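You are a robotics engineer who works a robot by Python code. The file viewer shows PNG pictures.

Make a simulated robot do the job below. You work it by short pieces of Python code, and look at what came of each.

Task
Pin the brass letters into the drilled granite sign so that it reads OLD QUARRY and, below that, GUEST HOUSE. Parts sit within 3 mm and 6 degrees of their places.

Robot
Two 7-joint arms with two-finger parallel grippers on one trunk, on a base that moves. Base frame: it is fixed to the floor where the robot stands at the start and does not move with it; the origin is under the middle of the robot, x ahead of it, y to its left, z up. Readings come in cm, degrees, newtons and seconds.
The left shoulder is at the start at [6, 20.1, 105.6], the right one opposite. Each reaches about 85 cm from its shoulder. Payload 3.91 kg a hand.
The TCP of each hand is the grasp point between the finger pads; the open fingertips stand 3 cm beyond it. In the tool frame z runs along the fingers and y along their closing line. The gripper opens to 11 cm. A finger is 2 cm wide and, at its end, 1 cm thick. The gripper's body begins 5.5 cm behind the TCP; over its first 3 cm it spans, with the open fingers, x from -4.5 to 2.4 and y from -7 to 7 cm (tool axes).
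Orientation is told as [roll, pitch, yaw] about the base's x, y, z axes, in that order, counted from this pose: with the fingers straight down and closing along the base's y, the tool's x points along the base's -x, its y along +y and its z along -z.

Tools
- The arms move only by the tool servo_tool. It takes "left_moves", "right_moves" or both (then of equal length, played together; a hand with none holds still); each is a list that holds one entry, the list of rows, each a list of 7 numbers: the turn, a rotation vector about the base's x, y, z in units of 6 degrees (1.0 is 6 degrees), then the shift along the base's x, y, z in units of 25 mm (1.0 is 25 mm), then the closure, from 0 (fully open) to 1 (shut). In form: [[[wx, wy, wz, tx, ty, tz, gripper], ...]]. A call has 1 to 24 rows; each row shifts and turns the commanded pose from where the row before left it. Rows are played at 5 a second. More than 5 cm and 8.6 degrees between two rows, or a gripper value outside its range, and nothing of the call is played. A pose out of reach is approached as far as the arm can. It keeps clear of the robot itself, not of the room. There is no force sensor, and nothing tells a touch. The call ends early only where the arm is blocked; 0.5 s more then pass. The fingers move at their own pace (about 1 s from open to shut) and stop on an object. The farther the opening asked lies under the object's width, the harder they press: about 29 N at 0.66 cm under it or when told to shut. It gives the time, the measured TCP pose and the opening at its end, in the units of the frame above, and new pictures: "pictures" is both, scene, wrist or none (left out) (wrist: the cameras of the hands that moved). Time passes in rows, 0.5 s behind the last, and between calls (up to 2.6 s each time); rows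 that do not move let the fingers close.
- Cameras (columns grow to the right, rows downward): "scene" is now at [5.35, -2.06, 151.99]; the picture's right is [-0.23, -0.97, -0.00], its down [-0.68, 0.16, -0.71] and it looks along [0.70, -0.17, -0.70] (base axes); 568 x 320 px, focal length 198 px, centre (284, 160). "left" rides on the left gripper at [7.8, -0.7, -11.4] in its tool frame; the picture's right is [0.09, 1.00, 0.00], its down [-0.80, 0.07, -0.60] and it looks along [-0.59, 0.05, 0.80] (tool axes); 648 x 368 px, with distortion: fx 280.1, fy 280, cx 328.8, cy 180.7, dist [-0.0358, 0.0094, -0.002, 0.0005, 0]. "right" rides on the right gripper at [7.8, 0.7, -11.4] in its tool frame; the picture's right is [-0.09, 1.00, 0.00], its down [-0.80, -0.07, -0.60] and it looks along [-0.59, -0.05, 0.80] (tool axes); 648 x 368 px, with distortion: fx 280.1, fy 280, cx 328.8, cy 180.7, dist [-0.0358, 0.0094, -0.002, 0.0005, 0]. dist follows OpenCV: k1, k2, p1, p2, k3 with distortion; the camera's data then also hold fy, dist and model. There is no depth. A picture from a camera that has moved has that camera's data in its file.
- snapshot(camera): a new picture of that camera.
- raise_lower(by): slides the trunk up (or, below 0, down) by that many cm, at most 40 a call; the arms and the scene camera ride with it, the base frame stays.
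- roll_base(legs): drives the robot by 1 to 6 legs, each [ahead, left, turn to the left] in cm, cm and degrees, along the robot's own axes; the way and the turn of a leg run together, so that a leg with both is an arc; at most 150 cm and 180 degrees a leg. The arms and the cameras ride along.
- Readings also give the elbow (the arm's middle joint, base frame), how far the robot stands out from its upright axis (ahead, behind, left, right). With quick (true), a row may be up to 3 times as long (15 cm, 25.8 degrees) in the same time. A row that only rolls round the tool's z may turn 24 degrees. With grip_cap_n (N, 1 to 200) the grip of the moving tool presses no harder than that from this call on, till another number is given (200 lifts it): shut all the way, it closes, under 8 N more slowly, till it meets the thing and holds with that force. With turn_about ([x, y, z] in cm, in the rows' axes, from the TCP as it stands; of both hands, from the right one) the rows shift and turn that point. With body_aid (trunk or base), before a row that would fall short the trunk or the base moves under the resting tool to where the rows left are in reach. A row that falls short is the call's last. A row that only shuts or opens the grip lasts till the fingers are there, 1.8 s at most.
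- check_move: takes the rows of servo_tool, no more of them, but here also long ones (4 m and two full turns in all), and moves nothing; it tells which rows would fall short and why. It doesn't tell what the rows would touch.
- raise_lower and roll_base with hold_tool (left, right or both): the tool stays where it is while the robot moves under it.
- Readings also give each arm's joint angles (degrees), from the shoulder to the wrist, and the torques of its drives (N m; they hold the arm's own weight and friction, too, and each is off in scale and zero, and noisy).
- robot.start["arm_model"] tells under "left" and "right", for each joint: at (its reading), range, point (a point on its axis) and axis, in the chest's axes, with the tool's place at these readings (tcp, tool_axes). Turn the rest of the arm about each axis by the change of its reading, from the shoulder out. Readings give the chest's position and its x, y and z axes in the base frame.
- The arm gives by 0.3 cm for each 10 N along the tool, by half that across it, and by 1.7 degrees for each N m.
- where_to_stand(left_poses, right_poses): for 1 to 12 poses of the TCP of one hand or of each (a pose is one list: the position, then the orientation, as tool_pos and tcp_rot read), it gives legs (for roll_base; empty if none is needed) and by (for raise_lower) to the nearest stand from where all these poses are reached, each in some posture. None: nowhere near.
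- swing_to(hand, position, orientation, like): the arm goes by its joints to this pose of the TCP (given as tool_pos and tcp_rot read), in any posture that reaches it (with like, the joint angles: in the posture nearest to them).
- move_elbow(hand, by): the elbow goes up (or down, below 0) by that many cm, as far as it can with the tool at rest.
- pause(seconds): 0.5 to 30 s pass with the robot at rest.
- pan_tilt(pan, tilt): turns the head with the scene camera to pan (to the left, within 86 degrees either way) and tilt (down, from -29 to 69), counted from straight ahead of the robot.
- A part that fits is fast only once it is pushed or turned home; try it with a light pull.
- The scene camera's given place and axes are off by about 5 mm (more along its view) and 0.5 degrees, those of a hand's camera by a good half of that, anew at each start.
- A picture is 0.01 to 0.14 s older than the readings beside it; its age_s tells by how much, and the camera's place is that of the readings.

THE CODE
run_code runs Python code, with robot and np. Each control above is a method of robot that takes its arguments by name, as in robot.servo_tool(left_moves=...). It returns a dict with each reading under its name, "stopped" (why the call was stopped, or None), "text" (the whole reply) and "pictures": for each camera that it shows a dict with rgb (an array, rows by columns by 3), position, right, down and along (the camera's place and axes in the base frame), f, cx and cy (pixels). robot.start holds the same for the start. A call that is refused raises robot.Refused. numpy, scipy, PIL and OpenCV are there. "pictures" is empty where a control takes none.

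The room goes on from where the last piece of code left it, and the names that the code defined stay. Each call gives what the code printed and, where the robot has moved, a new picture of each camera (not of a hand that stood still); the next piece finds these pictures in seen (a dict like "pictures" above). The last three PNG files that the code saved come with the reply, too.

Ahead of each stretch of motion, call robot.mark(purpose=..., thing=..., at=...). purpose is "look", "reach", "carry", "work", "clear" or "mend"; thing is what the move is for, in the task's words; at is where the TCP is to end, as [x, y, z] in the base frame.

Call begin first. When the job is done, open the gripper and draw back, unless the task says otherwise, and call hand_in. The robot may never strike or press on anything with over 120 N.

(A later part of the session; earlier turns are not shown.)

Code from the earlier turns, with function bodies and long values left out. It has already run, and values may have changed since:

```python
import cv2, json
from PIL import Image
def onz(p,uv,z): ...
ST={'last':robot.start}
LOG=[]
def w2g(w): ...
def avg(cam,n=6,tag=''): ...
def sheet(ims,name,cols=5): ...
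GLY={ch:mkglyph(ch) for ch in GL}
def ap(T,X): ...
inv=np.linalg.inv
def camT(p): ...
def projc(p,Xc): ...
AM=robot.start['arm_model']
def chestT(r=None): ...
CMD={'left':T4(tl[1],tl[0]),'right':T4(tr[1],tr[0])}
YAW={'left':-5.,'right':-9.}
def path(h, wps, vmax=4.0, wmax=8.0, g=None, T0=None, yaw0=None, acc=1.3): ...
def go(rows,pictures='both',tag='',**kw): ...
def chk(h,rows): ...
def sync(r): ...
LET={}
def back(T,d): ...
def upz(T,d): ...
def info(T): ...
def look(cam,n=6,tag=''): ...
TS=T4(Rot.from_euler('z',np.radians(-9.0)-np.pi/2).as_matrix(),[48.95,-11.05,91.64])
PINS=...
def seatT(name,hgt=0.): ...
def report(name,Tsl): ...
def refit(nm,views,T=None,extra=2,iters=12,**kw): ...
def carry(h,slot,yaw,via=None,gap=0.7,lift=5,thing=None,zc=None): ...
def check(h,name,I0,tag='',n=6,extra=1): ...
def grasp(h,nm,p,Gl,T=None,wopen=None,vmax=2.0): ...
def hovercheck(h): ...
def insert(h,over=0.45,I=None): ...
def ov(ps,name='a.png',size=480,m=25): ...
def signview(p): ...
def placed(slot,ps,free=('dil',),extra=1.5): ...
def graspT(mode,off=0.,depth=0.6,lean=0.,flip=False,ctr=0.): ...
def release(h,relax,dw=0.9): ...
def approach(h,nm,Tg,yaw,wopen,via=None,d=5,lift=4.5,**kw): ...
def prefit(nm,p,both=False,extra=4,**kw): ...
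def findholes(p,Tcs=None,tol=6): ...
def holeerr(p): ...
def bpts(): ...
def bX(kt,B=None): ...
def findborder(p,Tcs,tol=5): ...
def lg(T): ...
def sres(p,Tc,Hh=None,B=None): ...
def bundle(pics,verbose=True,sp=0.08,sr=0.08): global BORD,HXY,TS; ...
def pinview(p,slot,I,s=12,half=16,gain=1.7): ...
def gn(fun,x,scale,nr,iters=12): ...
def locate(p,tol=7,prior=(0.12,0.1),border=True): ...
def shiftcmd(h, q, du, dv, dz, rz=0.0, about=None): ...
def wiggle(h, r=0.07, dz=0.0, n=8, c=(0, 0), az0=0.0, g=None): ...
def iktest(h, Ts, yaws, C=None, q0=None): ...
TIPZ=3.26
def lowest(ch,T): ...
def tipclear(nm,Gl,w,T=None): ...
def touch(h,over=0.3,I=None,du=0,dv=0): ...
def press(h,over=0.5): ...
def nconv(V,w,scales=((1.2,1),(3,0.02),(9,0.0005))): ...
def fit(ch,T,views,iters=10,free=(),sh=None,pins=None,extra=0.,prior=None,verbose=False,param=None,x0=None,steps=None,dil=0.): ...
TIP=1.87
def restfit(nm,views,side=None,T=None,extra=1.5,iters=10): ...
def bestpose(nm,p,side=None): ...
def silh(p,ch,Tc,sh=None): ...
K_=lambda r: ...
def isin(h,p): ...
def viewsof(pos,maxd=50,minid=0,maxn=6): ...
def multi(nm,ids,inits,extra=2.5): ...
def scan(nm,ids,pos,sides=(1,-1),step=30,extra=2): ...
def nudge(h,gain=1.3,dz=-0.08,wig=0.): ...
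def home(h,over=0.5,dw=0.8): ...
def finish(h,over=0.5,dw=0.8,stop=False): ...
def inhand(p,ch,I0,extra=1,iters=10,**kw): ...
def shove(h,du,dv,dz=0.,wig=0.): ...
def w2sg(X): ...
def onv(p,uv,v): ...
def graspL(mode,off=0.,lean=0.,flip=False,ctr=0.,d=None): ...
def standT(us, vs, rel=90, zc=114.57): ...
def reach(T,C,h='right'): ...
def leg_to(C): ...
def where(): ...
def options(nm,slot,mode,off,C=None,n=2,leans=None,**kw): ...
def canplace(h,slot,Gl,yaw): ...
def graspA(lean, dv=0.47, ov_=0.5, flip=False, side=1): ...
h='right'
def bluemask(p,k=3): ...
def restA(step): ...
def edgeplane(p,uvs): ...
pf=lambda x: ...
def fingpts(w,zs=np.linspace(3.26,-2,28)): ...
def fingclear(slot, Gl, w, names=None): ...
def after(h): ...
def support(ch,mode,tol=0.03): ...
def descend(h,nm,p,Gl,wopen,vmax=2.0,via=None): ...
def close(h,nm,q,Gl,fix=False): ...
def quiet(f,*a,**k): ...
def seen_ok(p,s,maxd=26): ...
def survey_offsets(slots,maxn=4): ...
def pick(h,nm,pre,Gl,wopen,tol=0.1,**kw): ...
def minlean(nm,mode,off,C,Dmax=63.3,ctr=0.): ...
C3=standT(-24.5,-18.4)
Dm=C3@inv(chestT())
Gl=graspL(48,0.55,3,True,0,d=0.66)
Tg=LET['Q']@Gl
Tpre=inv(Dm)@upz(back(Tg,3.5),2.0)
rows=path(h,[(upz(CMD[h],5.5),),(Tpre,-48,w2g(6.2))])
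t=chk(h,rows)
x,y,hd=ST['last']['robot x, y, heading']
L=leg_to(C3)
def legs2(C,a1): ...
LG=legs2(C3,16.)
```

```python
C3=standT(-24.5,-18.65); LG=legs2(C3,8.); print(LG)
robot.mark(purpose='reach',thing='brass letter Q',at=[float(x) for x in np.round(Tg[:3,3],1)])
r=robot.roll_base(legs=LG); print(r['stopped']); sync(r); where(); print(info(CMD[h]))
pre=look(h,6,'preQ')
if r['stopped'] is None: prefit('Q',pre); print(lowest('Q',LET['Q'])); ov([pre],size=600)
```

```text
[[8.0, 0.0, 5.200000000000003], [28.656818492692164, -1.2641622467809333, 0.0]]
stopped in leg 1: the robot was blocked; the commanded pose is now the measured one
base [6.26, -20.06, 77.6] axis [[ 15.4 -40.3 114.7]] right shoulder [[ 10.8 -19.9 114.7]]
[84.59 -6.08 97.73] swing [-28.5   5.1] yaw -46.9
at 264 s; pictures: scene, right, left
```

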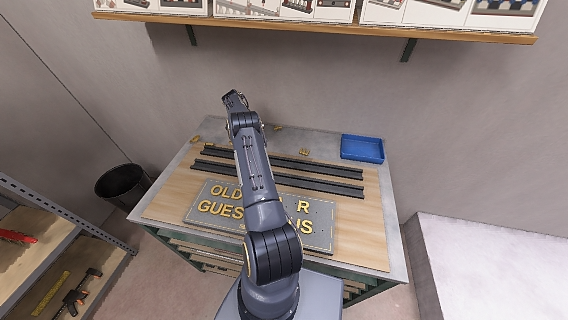

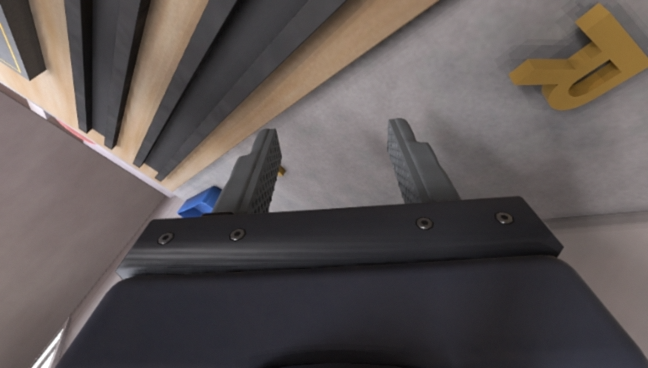

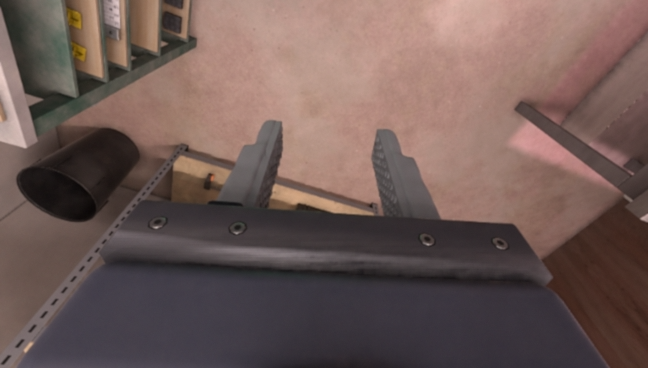

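```python
print(r['text'])
ps=avg('scene',8,'blocked'); pl=look('left',6,'blocked')
Image.fromarray(cv2.resize(np.clip(ps['rgb'][150:320,130:440]*1.3,0,255).astype(np.uint8),None,fx=6,fy=6,interpolation=cv2.INTER_CUBIC)).save('a.png')
Image.fromarray(cv2.resize(np.clip(pl['rgb']*1.3,0,255).astype(np.uint8),None,fx=2.5,fy=2.5,interpolation=cv2.INTER_CUBIC)).save('b.png')
sc=[p for p in LOG if p['cam']=='scene']; print([(p['id'],p['tag'],p['rd'].get('robot x, y, heading'),p['rd'].get('head pan, tilt')) for p in sc][:40])
```

```text
t: 263.9
left_tool_pos: [-9.09, 11.15, 122.13]
left_tcp_rot: [0.0, -0.1, 97.3]
left_width: 5.22
left_joint angles: [-55.9, -16.9, -27.2, 115.0, -24.9, 90.7, 52.2]
left_joint torques: [-0.57, 3.18, 2.34, -5.04, 0.08, 0.01, -0.01]
left_elbow: [-31.12, -11.18, 142.37]
right_tool_pos: [84.59, -6.08, 97.73]
right_tcp_rot: [-23.9, -16.9, -43.3]
right_width: 6.22
right_joint angles: [53.6, 57.6, -5.1, 30.8, -31.2, 91.4, 72.4]
right_joint torques: [-3.85, -19.76, -0.33, -5.31, -0.37, 0.38, -0.14]
right_elbow: [58.33, -8.05, 123.79]
trunk travel left (down, up): [-59.1, -0.1]
robot x, y, heading: [6.26, -20.06, 77.6]
stands out: [46.8, 28.7, 46.6, 78.2]
chest position: [6.65, -19.93, 114.69]
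chest axes: [[0.2172, 0.9761, -0.0011], [-0.9761, 0.2172, 0.0008], [0.0011, 0.0009, 1.0]]
head pan, tilt: [-75.0, 48.0]
stopped in leg 1: the robot was blocked; the commanded pose is now the measured one
[(0, 'start', [0.12, 0.15, -0.1], [-13.6, 44.3]), (3, 'survey1', [0.12, 0.15, -0.1], [-13.6, 44.3]), (8, 'survey1', [0.12, 0.15, -0.1], [-13.6, 44.3]), (9, '', [7.0, 0.2, 0.1], [-13.6, 44.3]), (12, 'survey2', [7.0, 0.2, 0.1], [-13.6, 44.3]), (13, 'preH', [6.99, 0.2, 0.1], [-13.6, 44.3]), (16, 'graspH', [6.99, 0.2, 0.1], [-13.6, 44.3]), (19, 'hoverH', [6.99, 0.2, 0.1], [-13.6, 44.3]), (22, 'lowH', [6.99, 0.2, 0.1], [-13.6, 44.3]), (25, 'inH', [6.99, 0.2, 0.1], [-13.6, 44.3]), (28, 'pressH', [6.99, 0.2, 0.1], [-13.6, 44.3]), (31, '', [6.99, 0.2, 0.1], [-13.6, 44.3]), (32, 'pressH2', [6.99, 0.2, 0.1], [-13.6, 44.3]), (35, 'pullH', [6.99, 0.2, 0.1], [-13.6, 44.3]), (38, 'pressH3', [6.98, 0.2, 0.1], [-13.6, 44.3]), (41, 'pullH2', [7.0, 0.2, 0.1], [-13.6, 44.3]), (44, 'preU1', [6.99, 0.2, 0.1], [-13.6, 44.3]), (47, 'graspU1', [6.99, 0.2, 0.1], [-13.6, 44.3]), (50, 'hoverU2', [6.99, 0.2, 0.1], [-13.6, 44.3]), (53, 'pressU2', [6.99, 0.2, 0.1], [-13.6, 44.3]), (56, 'preS1', [6.99, 0.2, 0.1], [-13.6, 44.3]), (59, 'graspS1', [6.99, 0.2, 0.1], [-13.6, 44.3]), (62, 'hoverS2', [6.99, 0.2, 0.1], [-13.6, 44.3]), (65, 'pressS2', [6.99, 0.2, 0.1], [-13.6, 44.3]), (68, 'lowS', [6.99, 0.2, 0.1], [-13.6, 44.3]), (71, 'inS', [6.99, 0.2, 0.1], [-13.6, 44.3]), (74, 'wigS', [6.99, 0.2, 0.1], [-13.6, 44.3]), (77, 'inS2', [6.99, 0.2, 0.1], [-13.6, 44.3]), (80, 'dropS', [6.99, 0.2, 0.1], [-13.6, 44.3]), (83, 'preUD', [6.99, 0.2, 0.1], [-13.6, 44.3]), (88, 'graspU2', [6.99, 0.2, 0.1], [-13.6, 44.3]), (91, 'hoverU1', [6.99, 0.2, 0.1], [-13.6, 44.3]), (94, 'touchU1', [6.99, 0.2, 0.1], [-13.6, 44.3]),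 (97, 'pressU1', [6.99, 0.2, 0.1], [-13.6, 44.3]), (100, 'pullU', [6.99, 0.2, 0.1], [-13.6, 44.3]), (103, 'pullU', [6.99, 0.2, 0.1], [-13.6, 44.3]), (106, 'touchU', [6.99, 0.2, 0.1], [-13.6, 44.3]), (109, 'pressU1', [6.99, 0.2, 0.1], [-13.6, 44.3]), (112, 'preE1', [6.99, 0.2, 0.1], [-13.6, 44.3]), (115, 'graspE1', [6.99, 0.2, 0.1], [-13.6, 44.3])]
at 264 s; pictures: a.png, b.png
```

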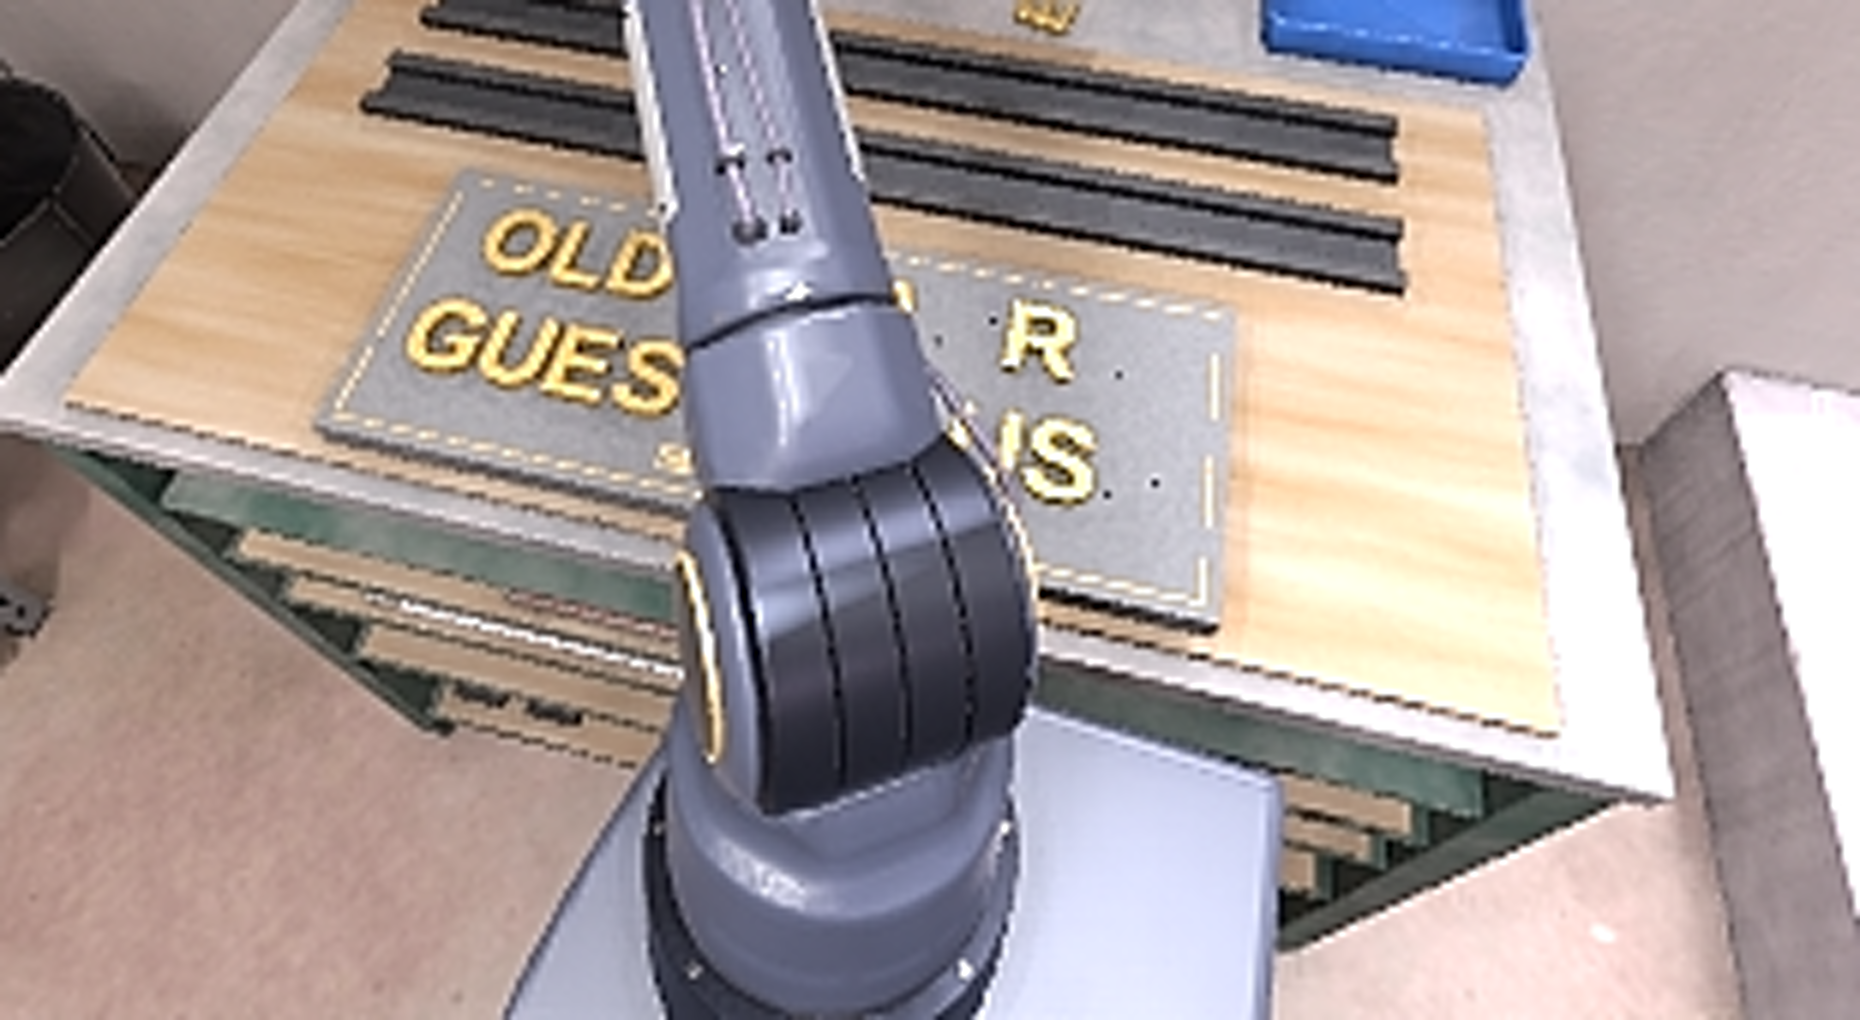

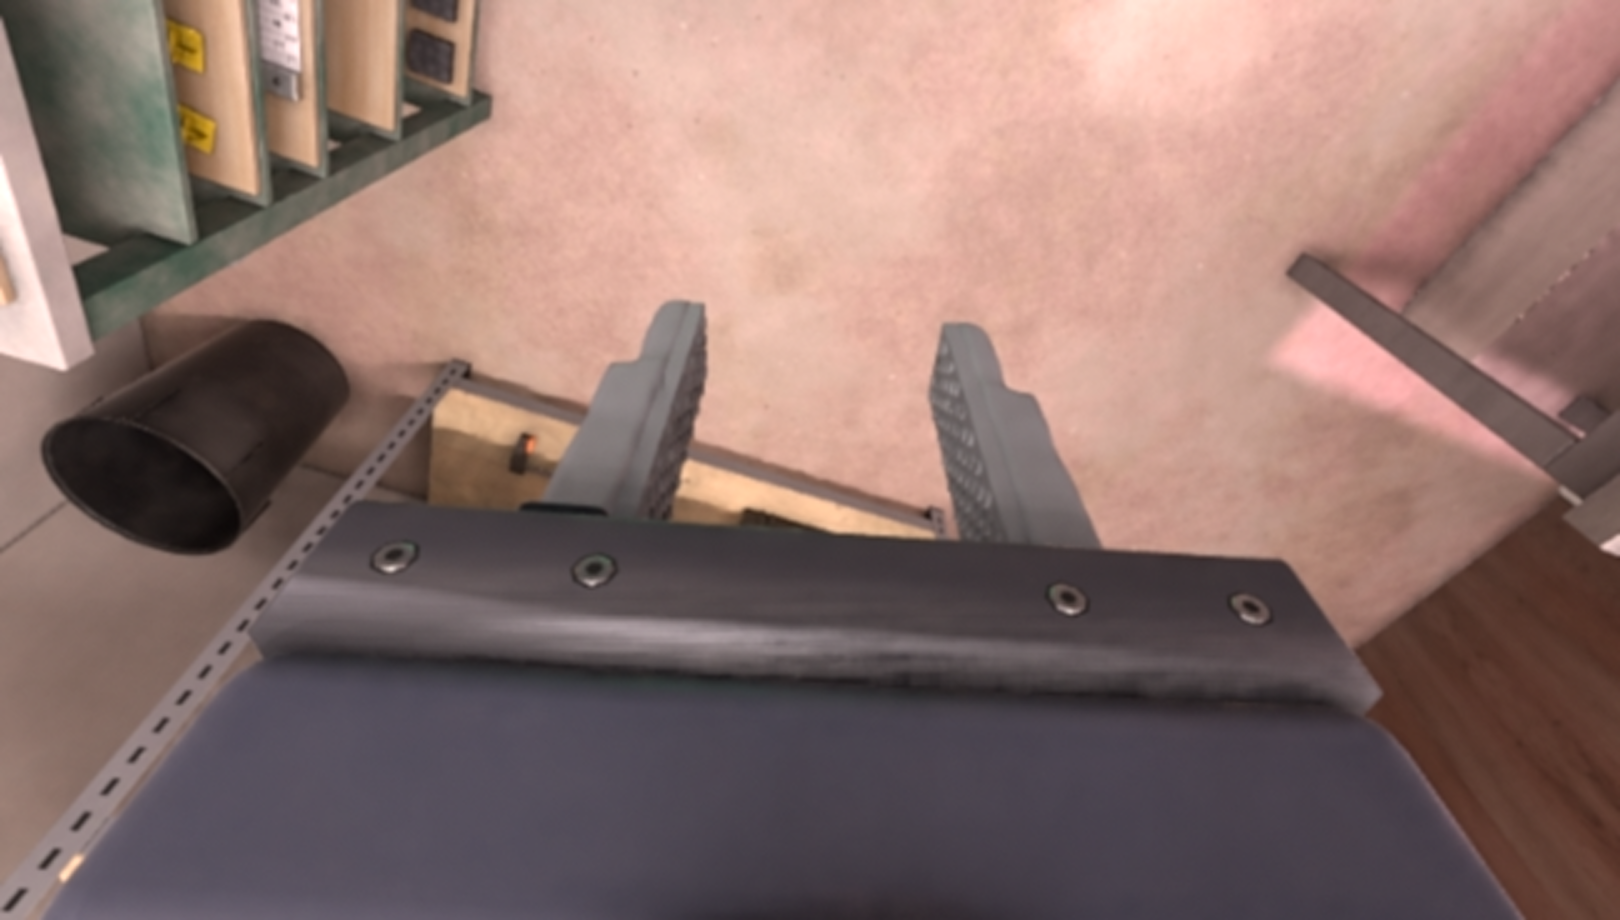

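```python
print(w2sg(onz(pl,np.array([[1290,268],[1550,470],[1600,400],[1410,305.]])/2.5,0)), w2sg(onz(pl,np.array([[490,110],[460,365],[940,520.]])/2.5,0)))
robot.mark(purpose='look',thing='room beside the robot',at=[float(x) for x in np.round(CMD[h][:3,3],1)])
r=robot.pan_tilt(pan=65,tilt=30); ST['last']=r; pL=avg('scene',6,'left side')
Image.fromarray(cv2.resize(np.clip(pL['rgb']*1.1,0,255).astype(np.uint8),None,fx=3,fy=3,interpolation=cv2.INTER_CUBIC)).save('a.png')
```

```text
[[-2.100e+01 -1.647e+02 -1.000e-01]
 [-3.770e+01 -2.651e+02 -1.000e-01]
 [-1.900e+01 -2.564e+02 -1.000e-01]
 [-1.790e+01 -1.945e+02 -1.000e-01]] [[-4.970e+01 -1.190e+01 -0.000e+00]
 [-1.051e+02 -1.100e+01 -0.000e+00]
 [-1.075e+02 -1.299e+02 -1.000e-01]]
at 266 s; pictures: scene, a.png
```

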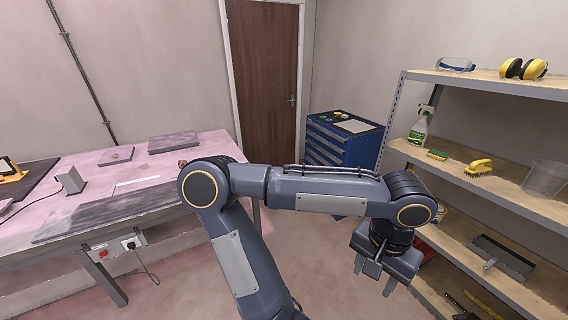

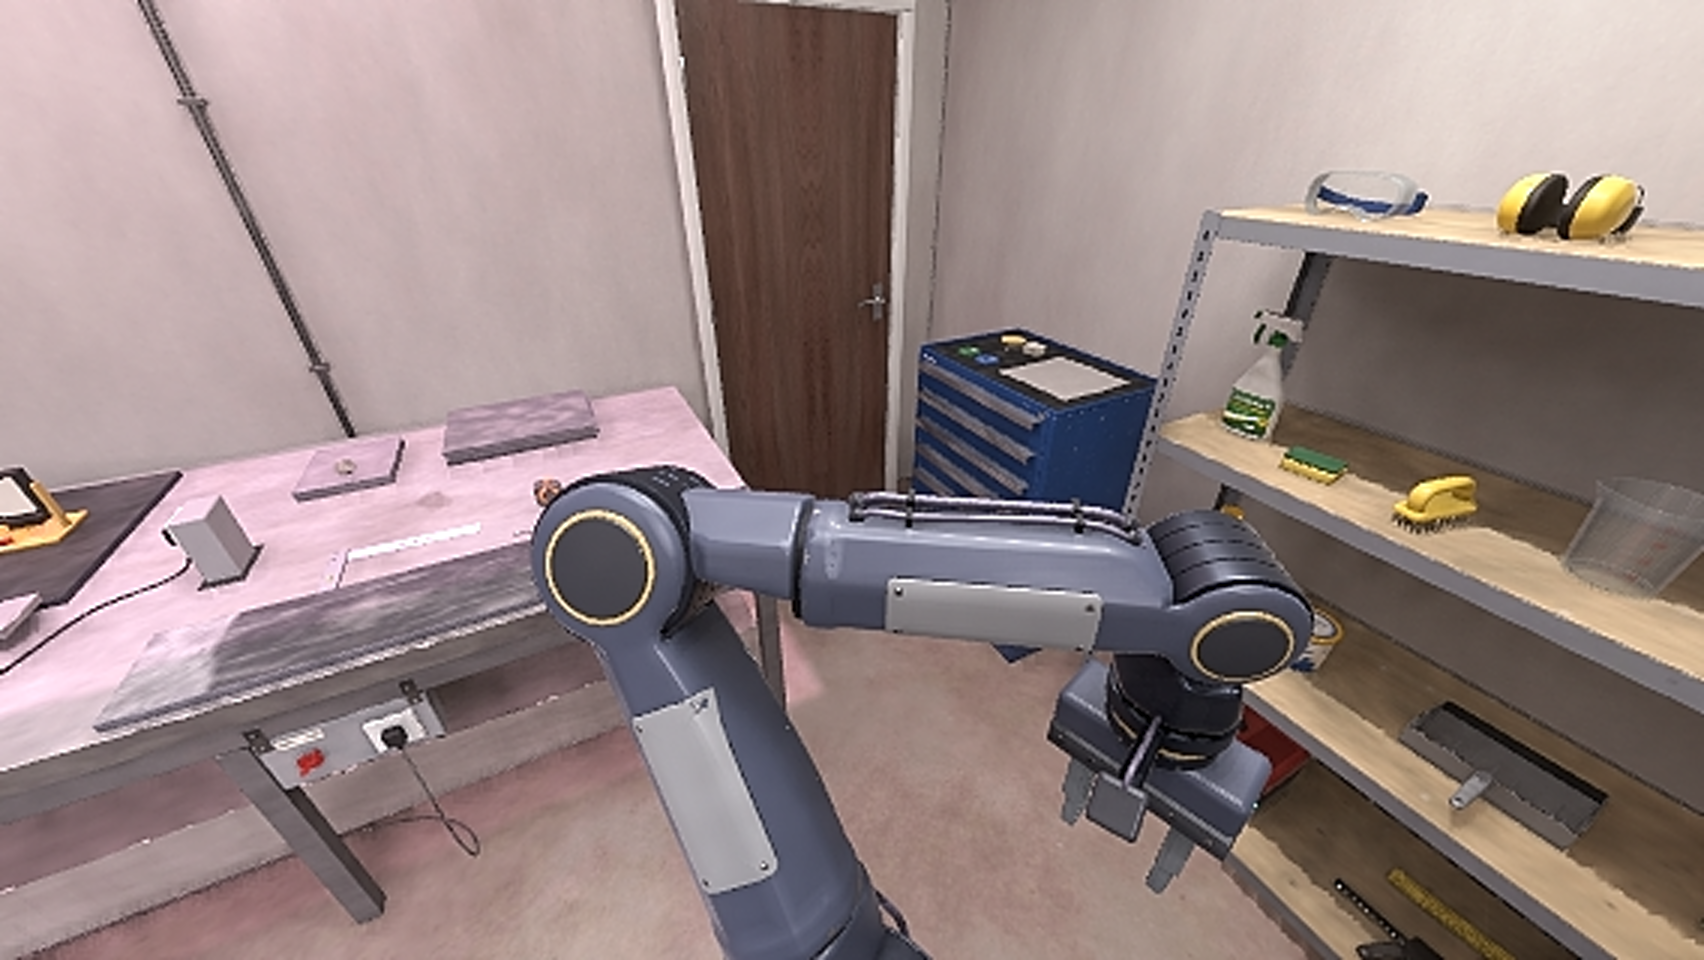

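```python
robot.mark(purpose='look',thing='gap between the base and the bench',at=[float(x) for x in np.round(CMD[h][:3,3],1)])
r=robot.pan_tilt(pan=-35,tilt=69); ST['last']=r; pD=avg('scene',8,'down')
Image.fromarray(cv2.resize(np.clip(pD['rgb']*1.2,0,255).astype(np.uint8),None,fx=3.3,fy=3.3,interpolation=cv2.INTER_CUBIC)).save('a.png')
print(r['robot x, y, heading'],r['chest position'],w2sg(pD['position'])); print(robot.start['text'][:1500])
```

```text
[6.22, -20.01, 77.6] [6.63, -19.89, 114.69] [[ 13.8 -36.9 158. ]]
t: 0.0
left_tool_pos: [30.74, 2.88, 120.37]
left_tcp_rot: [0.1, 0.1, 0.0]
left_width: 11.0
left_joint angles: [-57.0, 11.8, -9.7, 89.0, -11.5, 94.2, 47.9]
left_joint torques: [-1.63, -5.41, 1.46, -5.46, 0.01, 0.0, -0.06]
left_elbow: [9.85, 25.73, 138.62]
right_tool_pos: [33.99, -28.81, 120.66]
right_tcp_rot: [0.1, 0.1, 0.1]
right_width: 11.0
right_joint angles: [14.3, -5.2, 20.5, 89.8, -18.2, 97.0, 4.2]
right_joint torques: [-2.19, -5.77, 1.93, -5.76, 0.07, 0.04, -0.1]
right_elbow: [3.06, -30.94, 137.54]
trunk travel left (down, up): [-50.0, 9.0]
robot x, y, heading: [0.12, 0.15, -0.1]
stands out: [38.5, 28.7, 33.4, 37.2]
chest position: [0.13, -0.02, 105.57]
chest axes: [[1.0, 0.0, -0.0009], [0.0, 1.0, 0.0005], [0.0009, -0.0005, 1.0]]
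head pan, tilt: [-13.6, 44.3]
at 269 s; pictures: scene, a.png
```

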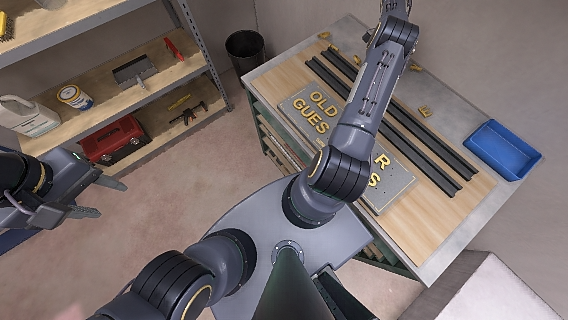

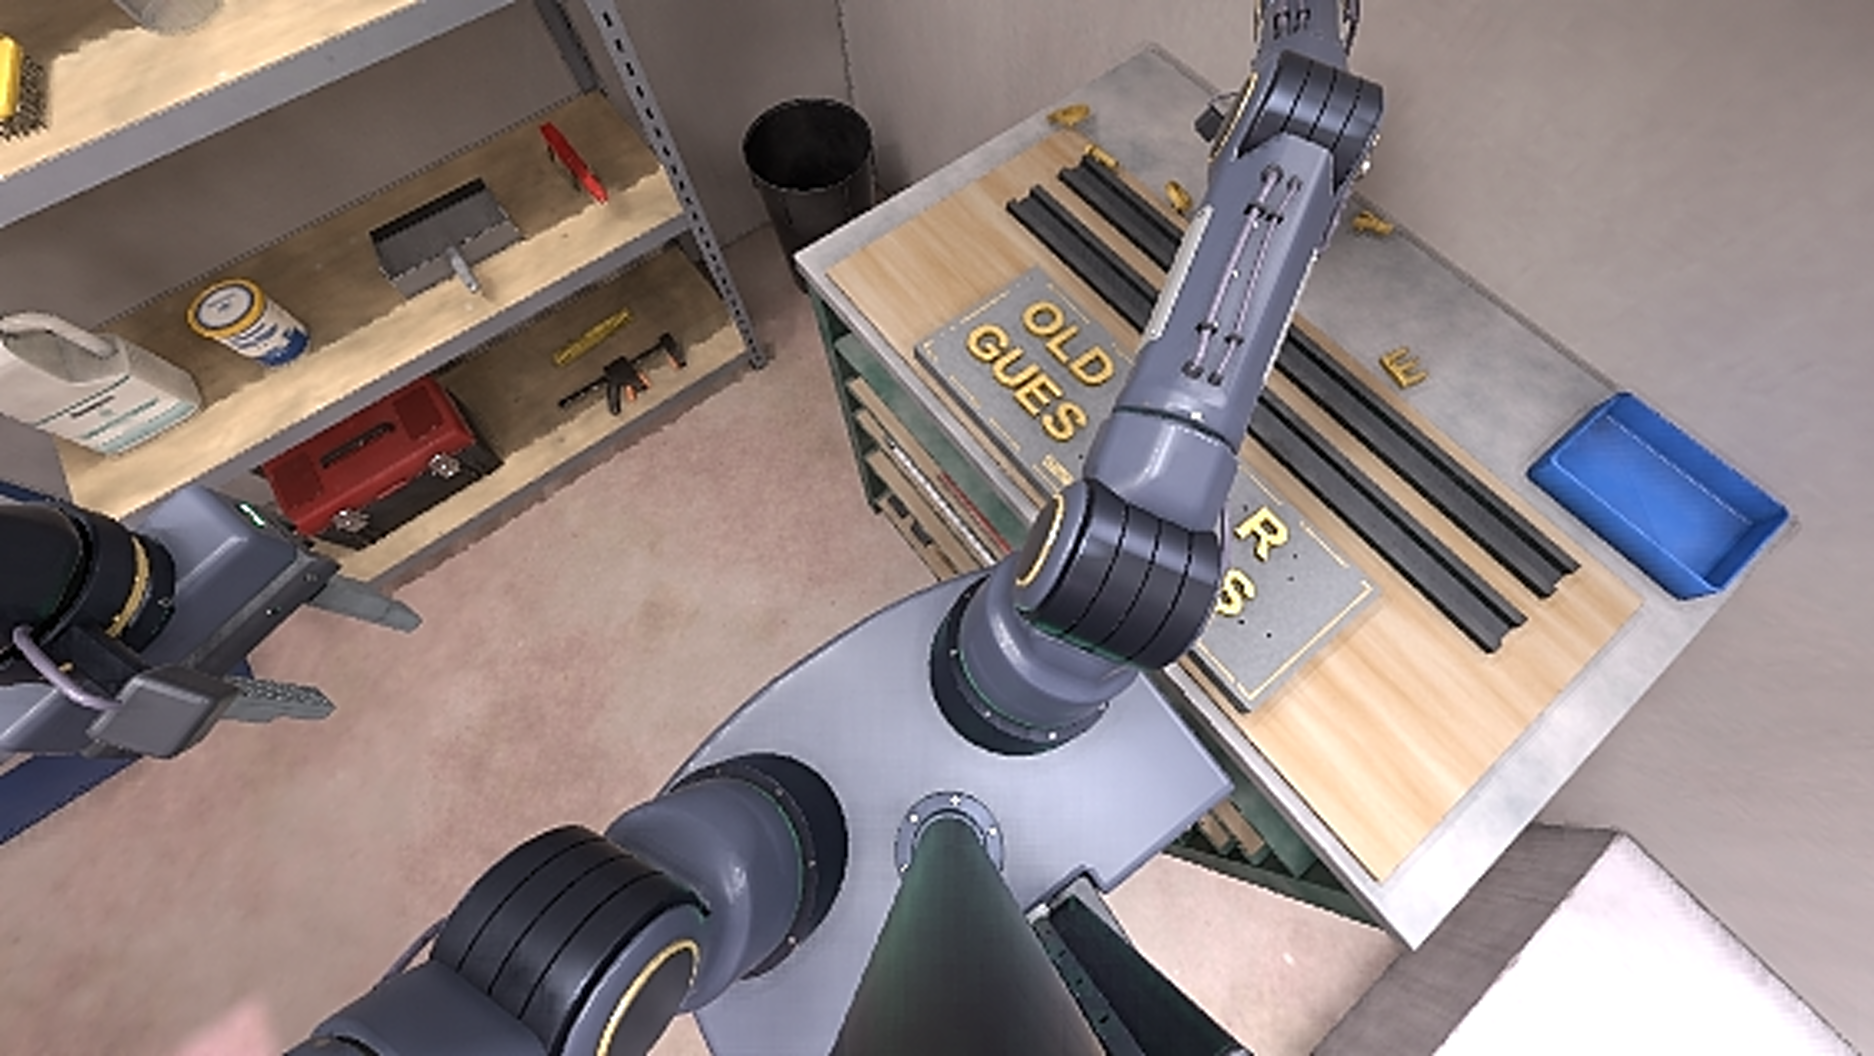

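```python
C=chestT()
for z in(100,95,92,88):
    P=onz(pD,np.array([[1022,668],[752,866],[950,845],[1232,790],[1145,672],[985,572],[1105,893]])/3.3,z); print(z,np.round(ap(inv(C),P)[:,:2],1).tolist(),'v of right edge',w2sg(P[3:6])[:,1])
print('bench edge',w2sg(onz(pD,np.array([[797,258],[1415,948],[1240,757]])/3.3,87.75)))
Image.fromarray(cv2.resize(np.clip(pD['rgb'][150:300,270:440]*1.3,0,255).astype(np.uint8),None,fx=8,fy=8,interpolation=cv2.INTER_CUBIC)).save('a.png')
print(AM['right']['point'][:3])
# earlier hand-camera pictures that show the robot's own body
cands=[]
for p in LOG:
    if p['cam']=='scene' or 'std' not in p: continue
    Cp=chestT(p['rd']); X=ap(inv(camT(p)),ap(Cp,np.array([[10,-24,-35],[0,0,-35],[20,0,-95.]])))
    uv=projc(p,X); ok=(X[:,2]>5)&(uv[:,0]>0)&(uv[:,0]<648)&(uv[:,1]>0)&(uv[:,1]<195)
    if ok.any(): cands.append((p['id'],p['tag'],ok.tolist()))
print(cands)
```

```text
100 [[5.2, -14.9], [5.1, 12.2], [-2.7, -1.5], [-12.7, -22.9], [-1.3, -23.5], [14.1, -17.4], [-12.4, -9.5]] v of right edge [-18.2 -17.  -22.1]
95 [[5.5, -15.8], [5.4, 13.6], [-3.1, -1.4], [-13.9, -24.6], [-1.6, -25.2], [15.2, -18.6], [-13.6, -10.0]] v of right edge [-16.6 -15.3 -20.8]
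92 [[5.6, -16.4], [5.6, 14.4], [-3.3, -1.3], [-14.6, -25.6], [-1.7, -26.3], [15.8, -19.4], [-14.3, -10.4]] v of right edge [-15.7 -14.3 -20.1]
88 [[5.9, -17.2], [5.8, 15.4], [-3.6, -1.1], [-15.6, -27.0], [-1.9, -27.6], [16.7, -20.3], [-15.3, -10.8]] v of right edge [-14.4 -12.9 -19. ]
bench edge [[-50.6 -10.2  87.7]
 [ 52.5 -11.2  87.8]
 [ 31.2 -11.3  87.8]]
[[5.91, -14.58, -15.08], [5.9, -20.09, 0.04], [5.0, -23.33, 9.6]]
[(21, 'hoverH', [False, False, True]), (24, 'lowH', [False, False, True]), (27, '', [False, False, True]), (30, '', [False, False, True]), (34, '', [False, False, True]), (37, '', [False, False, True]), (40, '', [False, False, True]), (43, '', [False, False, True]), (46, 'preU1', [True, False, True]), (49, 'graspU1', [True, False, True]), (64, 'hoverS2', [True, False, False]), (67, 'pressS2', [True, False, False]), (70, 'hoverS2', [True, False, False]), (73, '', [True, False, False]), (76, '', [True, False, False]), (79, '', [True, False, False]), (82, 'dropS', [True, False, False]), (86, 'preD', [True, False, False]), (93, 'hoverU1', [False, False, True]), (96, 'touchU1', [False, False, True]), (99, 'pressU1', [False, False, True]), (102, '', [False, False, True]), (105, '', [False, False, True]), (108, '', [False, False, True]), (111, 'pressU1', [False, False, True]), (114, 'preE1', [False, False, True]), (117, 'graspE1', [False, False, True]), (127, 'preD', [True, False, False]), (184, 'preR1', [False, False, True]), (187, 'graspR1', [False, False, True]), (190, 'hoverR1', [True, False, True]), (193, 'hoverR2', [True, False, True]), (196, 'touchR2', [True, False, True]), (199, 'pressR2', [True, False, True]), (201, 'rev', [True, False, True]), (210, 'hoverA', [True, False, True]), (213, 'touchA', [True, False, True]), (216, 'pressA', [True, False, True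]), (217, 'relA', [True, False, True])]
at 269 s; pictures: a.png
```

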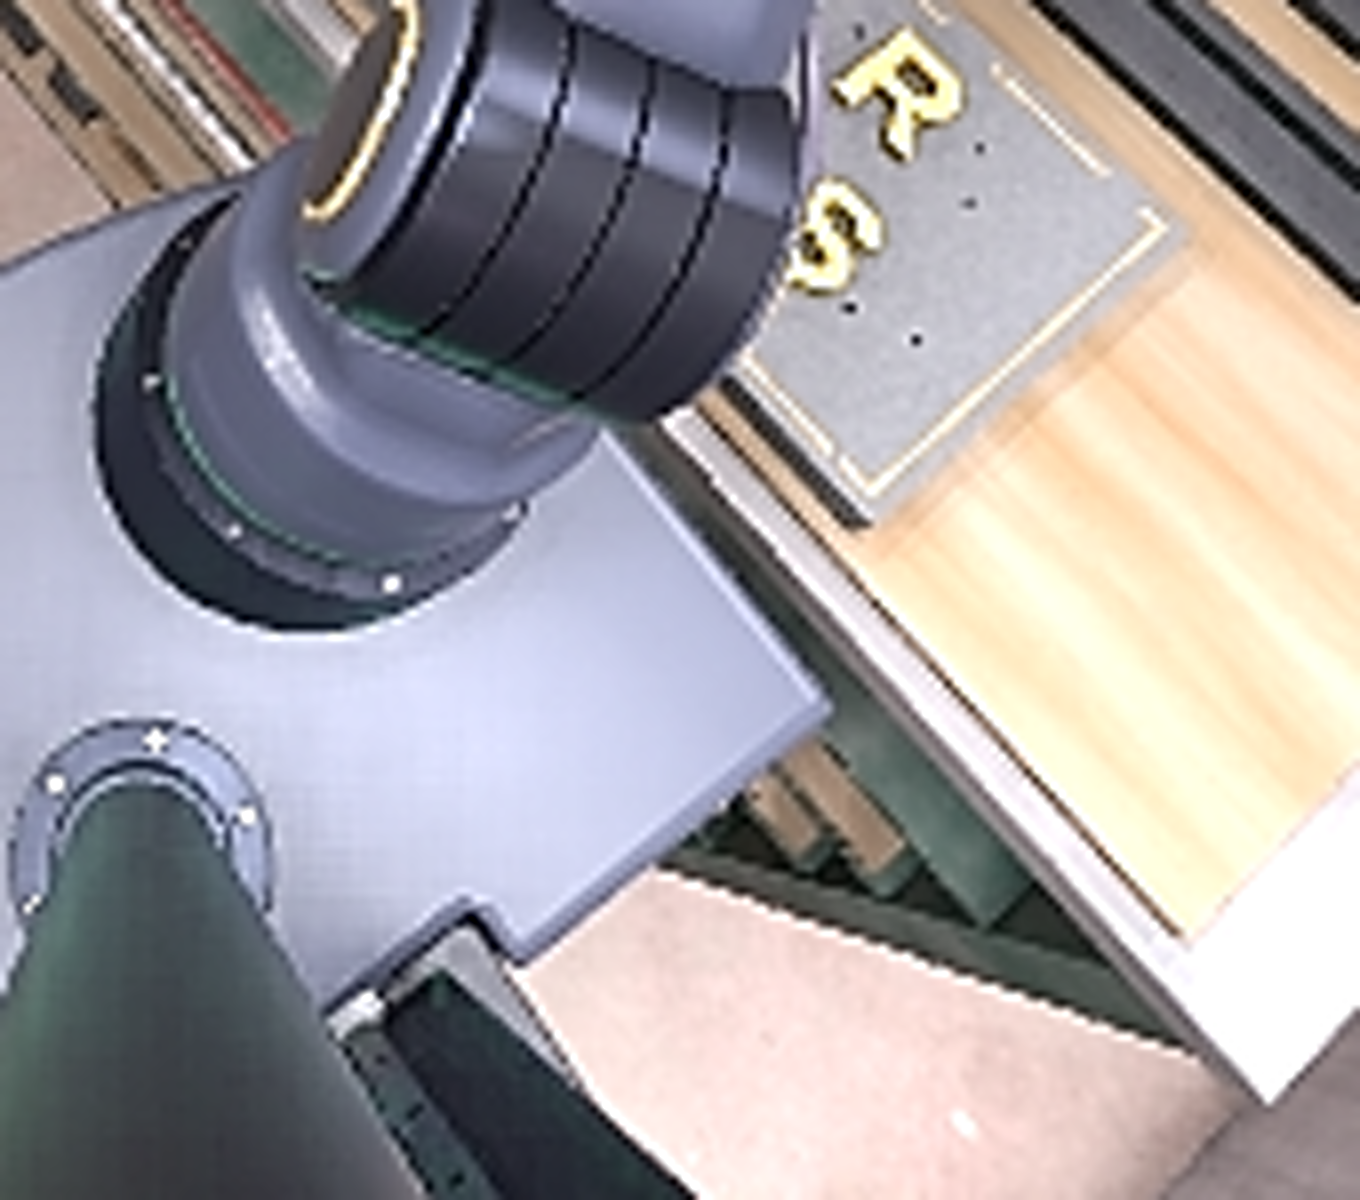

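```python
ids=[21,114,187,190,210,93]
sheet([cv2.resize(np.clip(LOG[i]['rgb'][:230]*1.5,0,255).astype(np.uint8),None,fx=1.5,fy=1.5,interpolation=cv2.INTER_CUBIC) for i in ids],'a.png',2)
print([(i,LOG[i]['cam'],LOG[i]['rd']['robot x, y, heading']) for i in ids])
for p in LOG[176:200]+LOG[-12:]: 
    if p['cam']=='scene': print(p['id'],p['tag'],p['rd']['t'],p['rd']['robot x, y, heading'],p['rd']['chest position'],p['rd']['stands out'],p['rd'].get('stopped'))
```

```text
[(21, 'right', [6.99, 0.2, 0.1]), (114, 'left', [6.99, 0.2, 0.1]), (187, 'right', [5.5, -25.09, 74.7]), (190, 'right', [5.5, -25.09, 74.7]), (210, 'right', [5.5, -25.09, 74.7]), (93, 'left', [6.99, 0.2, 0.1])]
176 touchO1 167.8 [5.5, -25.09, 74.7] [5.51, -24.95, 114.64] [50.8, 28.7, 46.6, 46.5] None
179 pressO1 169.2 [5.5, -25.09, 74.7] [5.52, -25.14, 114.65] [50.7, 28.7, 46.7, 46.5] None
182 preR1 175.3 [5.5, -25.09, 74.7] [5.67, -25.3, 114.55] [32.1, 28.7, 46.5, 87.7] None
185 graspR1 177.9 [5.5, -25.09, 74.7] [5.63, -25.31, 114.56] [32.1, 28.7, 46.5, 87.9] None
188 hoverR1 181.8 [5.5, -25.09, 74.7] [5.54, -25.11, 114.59] [32.1, 28.7, 46.6, 49.6] None
191 hoverR2 183.1 [5.5, -25.09, 74.7] [5.55, -25.12, 114.59] [32.1, 28.7, 46.6, 50.4] None
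194 touchR2 184.7 [5.5, -25.09, 74.7] [5.54, -25.12, 114.59] [32.1, 28.7, 46.6, 50.4] None
197 pressR2 186.2 [5.5, -25.08, 74.7] [5.42, -25.03, 114.74] [32.1, 28.7, 46.7, 50.4] None
266 pressS1 250.5 [5.5, -25.09, 74.7] [5.49, -25.18, 114.68] [34.6, 28.7, 46.6, 47.1] None
270  260.0 [6.18, -22.48, 75.8] [6.34, -22.34, 114.72] [46.9, 28.7, 46.5, 78.1] stopped in leg 1: the robot was blocked (the scanner: something stands in the base's way); the commanded pose is now the measured one
272  263.9 [6.26, -20.06, 77.6] [6.65, -19.93, 114.69] [46.8, 28.7, 46.6, 78.2] stopped in leg 1: the robot was blocked; the commanded pose is now the measured one
274 blocked 263.9 [6.26, -20.06, 77.6] [6.65, -19.93, 114.69] [46.8, 28.7, 46.6, 78.2] stopped in leg 1: the robot was blocked; the commanded pose is now the measured one
276 left side 266.5 [6.22, -20.01, 77.6] [6.63, -19.89, 114.69] [46.8, 28.7, 46.5, 78.1] None
277 down 268.6 [6.22, -20.01, 77.6] [6.63, -19.89, 114.69] [46.8, 28.7, 46.5, 78.1] None
at 269 s; pictures: a.png
```

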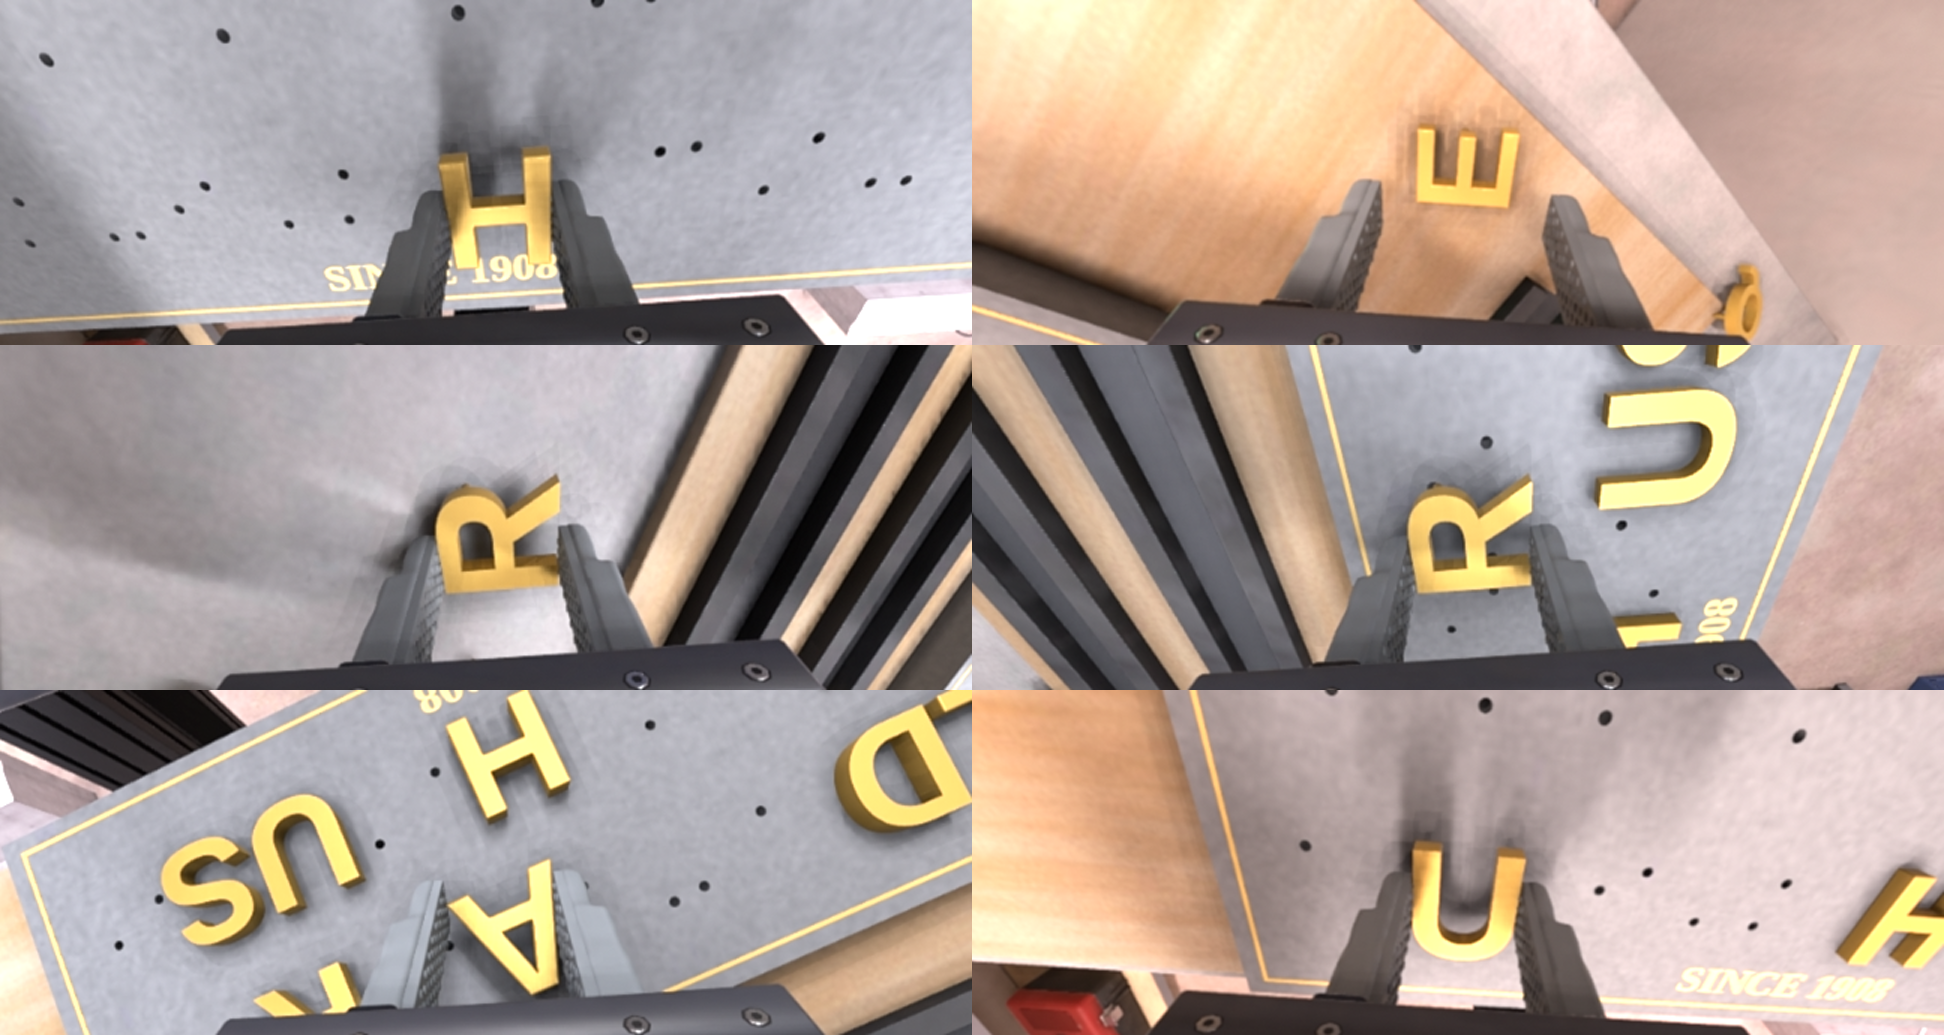

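```python
def minlean(nm,mode,off,C,Dmax=63.3,ctr=0.):
    s=ap(C,AM['right']['point'][1])
    for ln in sorted(range(-60,61),key=abs):
        T=LET[nm]@graspL(mode,off,ln,False,ctr)
        if np.linalg.norm(back(T,20.5)[:3,3]-s)<Dmax and np.linalg.norm(back(T,23.5)[:3,3]-s)<Dmax+.6: return ln
print(np.round(GLY['R'][0],2).tolist())
for vs_ in(-20.4,-21.2):
  for us in(-6,-12,-18,-22,-26,-30,-34):
    C=standT(us,vs_,86.6); print(vs_,us,{nm+str(m):minlean(nm,m,o,C) for nm,m,o in(('Y',90,0.78),('R2',90,.7),('R2',0,1.),('O2',70,0),('T',90,0),('Q',48,0.55))})
for m in range(0,180,10): print(m,support('R',m))
```

```text
[[2.08, -2.25], [0.86, -0.36], [1.03, -0.31], [1.19, -0.23], [1.34, -0.14], [1.47, -0.04], [1.58, 0.09], [1.68, 0.24], [1.76, 0.39], [1.81, 0.55], [1.84, 0.72], [1.85, 0.91], [1.83, 1.16], [1.78, 1.38], [1.69, 1.58], [1.57, 1.75], [1.41, 1.9], [1.23, 2.03], [1.01, 2.13], [0.76, 2.19], [0.48, 2.24], [0.17, 2.25], [-2.08, 2.25], [-2.08, -2.25], [-1.13, -2.25], [-1.13, -0.54], [-0.03, -0.54], [1.02, -2.25]]
-20.4 -6 {'Y90': -39, 'R290': None, 'R20': 16, 'O270': -21, 'T90': -23, 'Q48': None}
-20.4 -12 {'Y90': -40, 'R290': None, 'R20': 13, 'O270': -19, 'T90': -16, 'Q48': None}
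-20.4 -18 {'Y90': -42, 'R290': None, 'R20': 10, 'O270': -17, 'T90': -11, 'Q48': 37}
-20.4 -22 {'Y90': -44, 'R290': None, 'R20': 10, 'O270': -17, 'T90': -9, 'Q48': 16}
-20.4 -26 {'Y90': -48, 'R290': -27, 'R20': 10, 'O270': -18, 'T90': -7, 'Q48': 3}
-20.4 -30 {'Y90': -53, 'R290': -22, 'R20': 10, 'O270': -19, 'T90': -5, 'Q48': 0}
-20.4 -34 {'Y90': None, 'R290': -21, 'R20': 11, 'O270': -21, 'T90': -5, 'Q48': 0}
-21.2 -6 {'Y90': -41, 'R290': None, 'R20': 18, 'O270': -24, 'T90': -25, 'Q48': None}
-21.2 -12 {'Y90': -42, 'R290': None, 'R20': 15, 'O270': -21, 'T90': -18, 'Q48': None}
-21.2 -18 {'Y90': -44, 'R290': None, 'R20': 12, 'O270': -19, 'T90': -13, 'Q48': 43}
-21.2 -22 {'Y90': -47, 'R290': None, 'R20': 12, 'O270': -19, 'T90': -11, 'Q48': 20}
-21.2 -26 {'Y90': -51, 'R290': -43, 'R20': 12, 'O270': -20, 'T90': -9, 'Q48': 7}
-21.2 -30 {'Y90': -56, 'R290': -31, 'R20': 12, 'O270': -21, 'T90': -7, 'Q48': 0}
-21.2 -34 {'Y90': None, 'R290': -29, 'R20': 14, 'O270': -23, 'T90': -7, 'Q48': 0}
0 (np.float64(4.151880766501065), np.float64(0.0), array([-2.25, -2.25]), array([-2.25,  2.25]))
10 (np.float64(4.442827577755391), np.float64(-0.21369679508915618), array([0.56, 1.1 ]), array([-1.86, -1.86]))
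20 (np.float64(4.866817100068907), np.float64(-0.28688263178029705), array([0.46, 0.95]), array([-1.4, -1.4]))
30 (np.float64(5.179595409390313), np.float64(-0.3330194039418084), array([0.28, 0.77]), array([-0.91, -0.91]))
40 (np.float64(5.367699821548632), np.float64(-0.35268480585574946), array([0.08, 0.57]), array([-0.39, -0.39]))
50 (np.float64(5.425574485795801), np.float64(-0.34520151092116813), array([-0.13,  0.37]), array([0.14, 0.14]))
60 (np.float64(5.355584424784012), np.float64(-0.30873513774824746), array([-0.33,  0.19]), array([0.67, 0.67]))
70 (np.float64(5.16548883075176), np.float64(-0.24157740880730483), array([-0.51,  0.08]), array([1.11, 1.18]))
80 (np.float64(4.869065550621749), np.float64(-0.14176793346323757), array([-0.64,  0.07]), array([1.5 , 1.65]))
90 (np.float64(4.5), np.float64(0.0), array([-0.57,  2.08]), array([-2.08,  2.08]))
100 (np.float64(5.152601417548224), np.float64(0.0), array([1.65, 1.65]), array([-1.65, -1.57]))
110 (np.float64(5.648643648366369), np.float64(0.0), array([1.18, 1.18]), array([-1.18, -1.18]))
120 (np.float64(5.973054700280505), np.float64(0.0), array([0.67, 0.67]), array([-0.67, -0.67]))
130 (np.float64(6.115977507638137), np.float64(0.0), array([0.14, 0.14]), array([-0.14, -0.14]))
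140 (np.float64(6.073069433260131), np.float64(0.0), array([-0.39, -0.39]), array([0.39, 0.39]))
150 (np.float64(5.845634217273929), np.float64(0.0), array([-0.91, -0.91]), array([0.91, 0.91]))
160 (np.float64(5.440582363629502), np.float64(0.0), array([-1.4, -1.4]), array([1.4, 1.4]))
170 (np.float64(4.870221167933703), np.float64(0.0), array([-1.86, -1.86]), array([1.86, 1.86]))
at 269 s; pictures: none, as the robot has not moved
```

```python
ids=[0,12,1,2,5,6]
print([(i,LOG[i]['cam'],LOG[i]['tag']) for i in range(13)])
sheet([cv2.resize(np.clip(LOG[i]['rgb']*1.4,0,255).astype(np.uint8),None,fx=1.5,fy=1.5,interpolation=cv2.INTER_CUBIC) for i in ids],'a.png',2)
```

```text
[(0, 'scene', 'start'), (1, 'right', 'start'), (2, 'left', 'start'), (3, 'scene', 'survey1'), (4, 'right', 'survey1'), (5, 'left', 'survey1'), (6, 'left', 'survey1'), (7, 'right', 'survey1'), (8, 'scene', 'survey1'), (9, 'scene', ''), (10, 'left', 'survey2'), (11, 'right', 'survey2'), (12, 'scene', 'survey2')]
at 269 s; pictures: a.png
```

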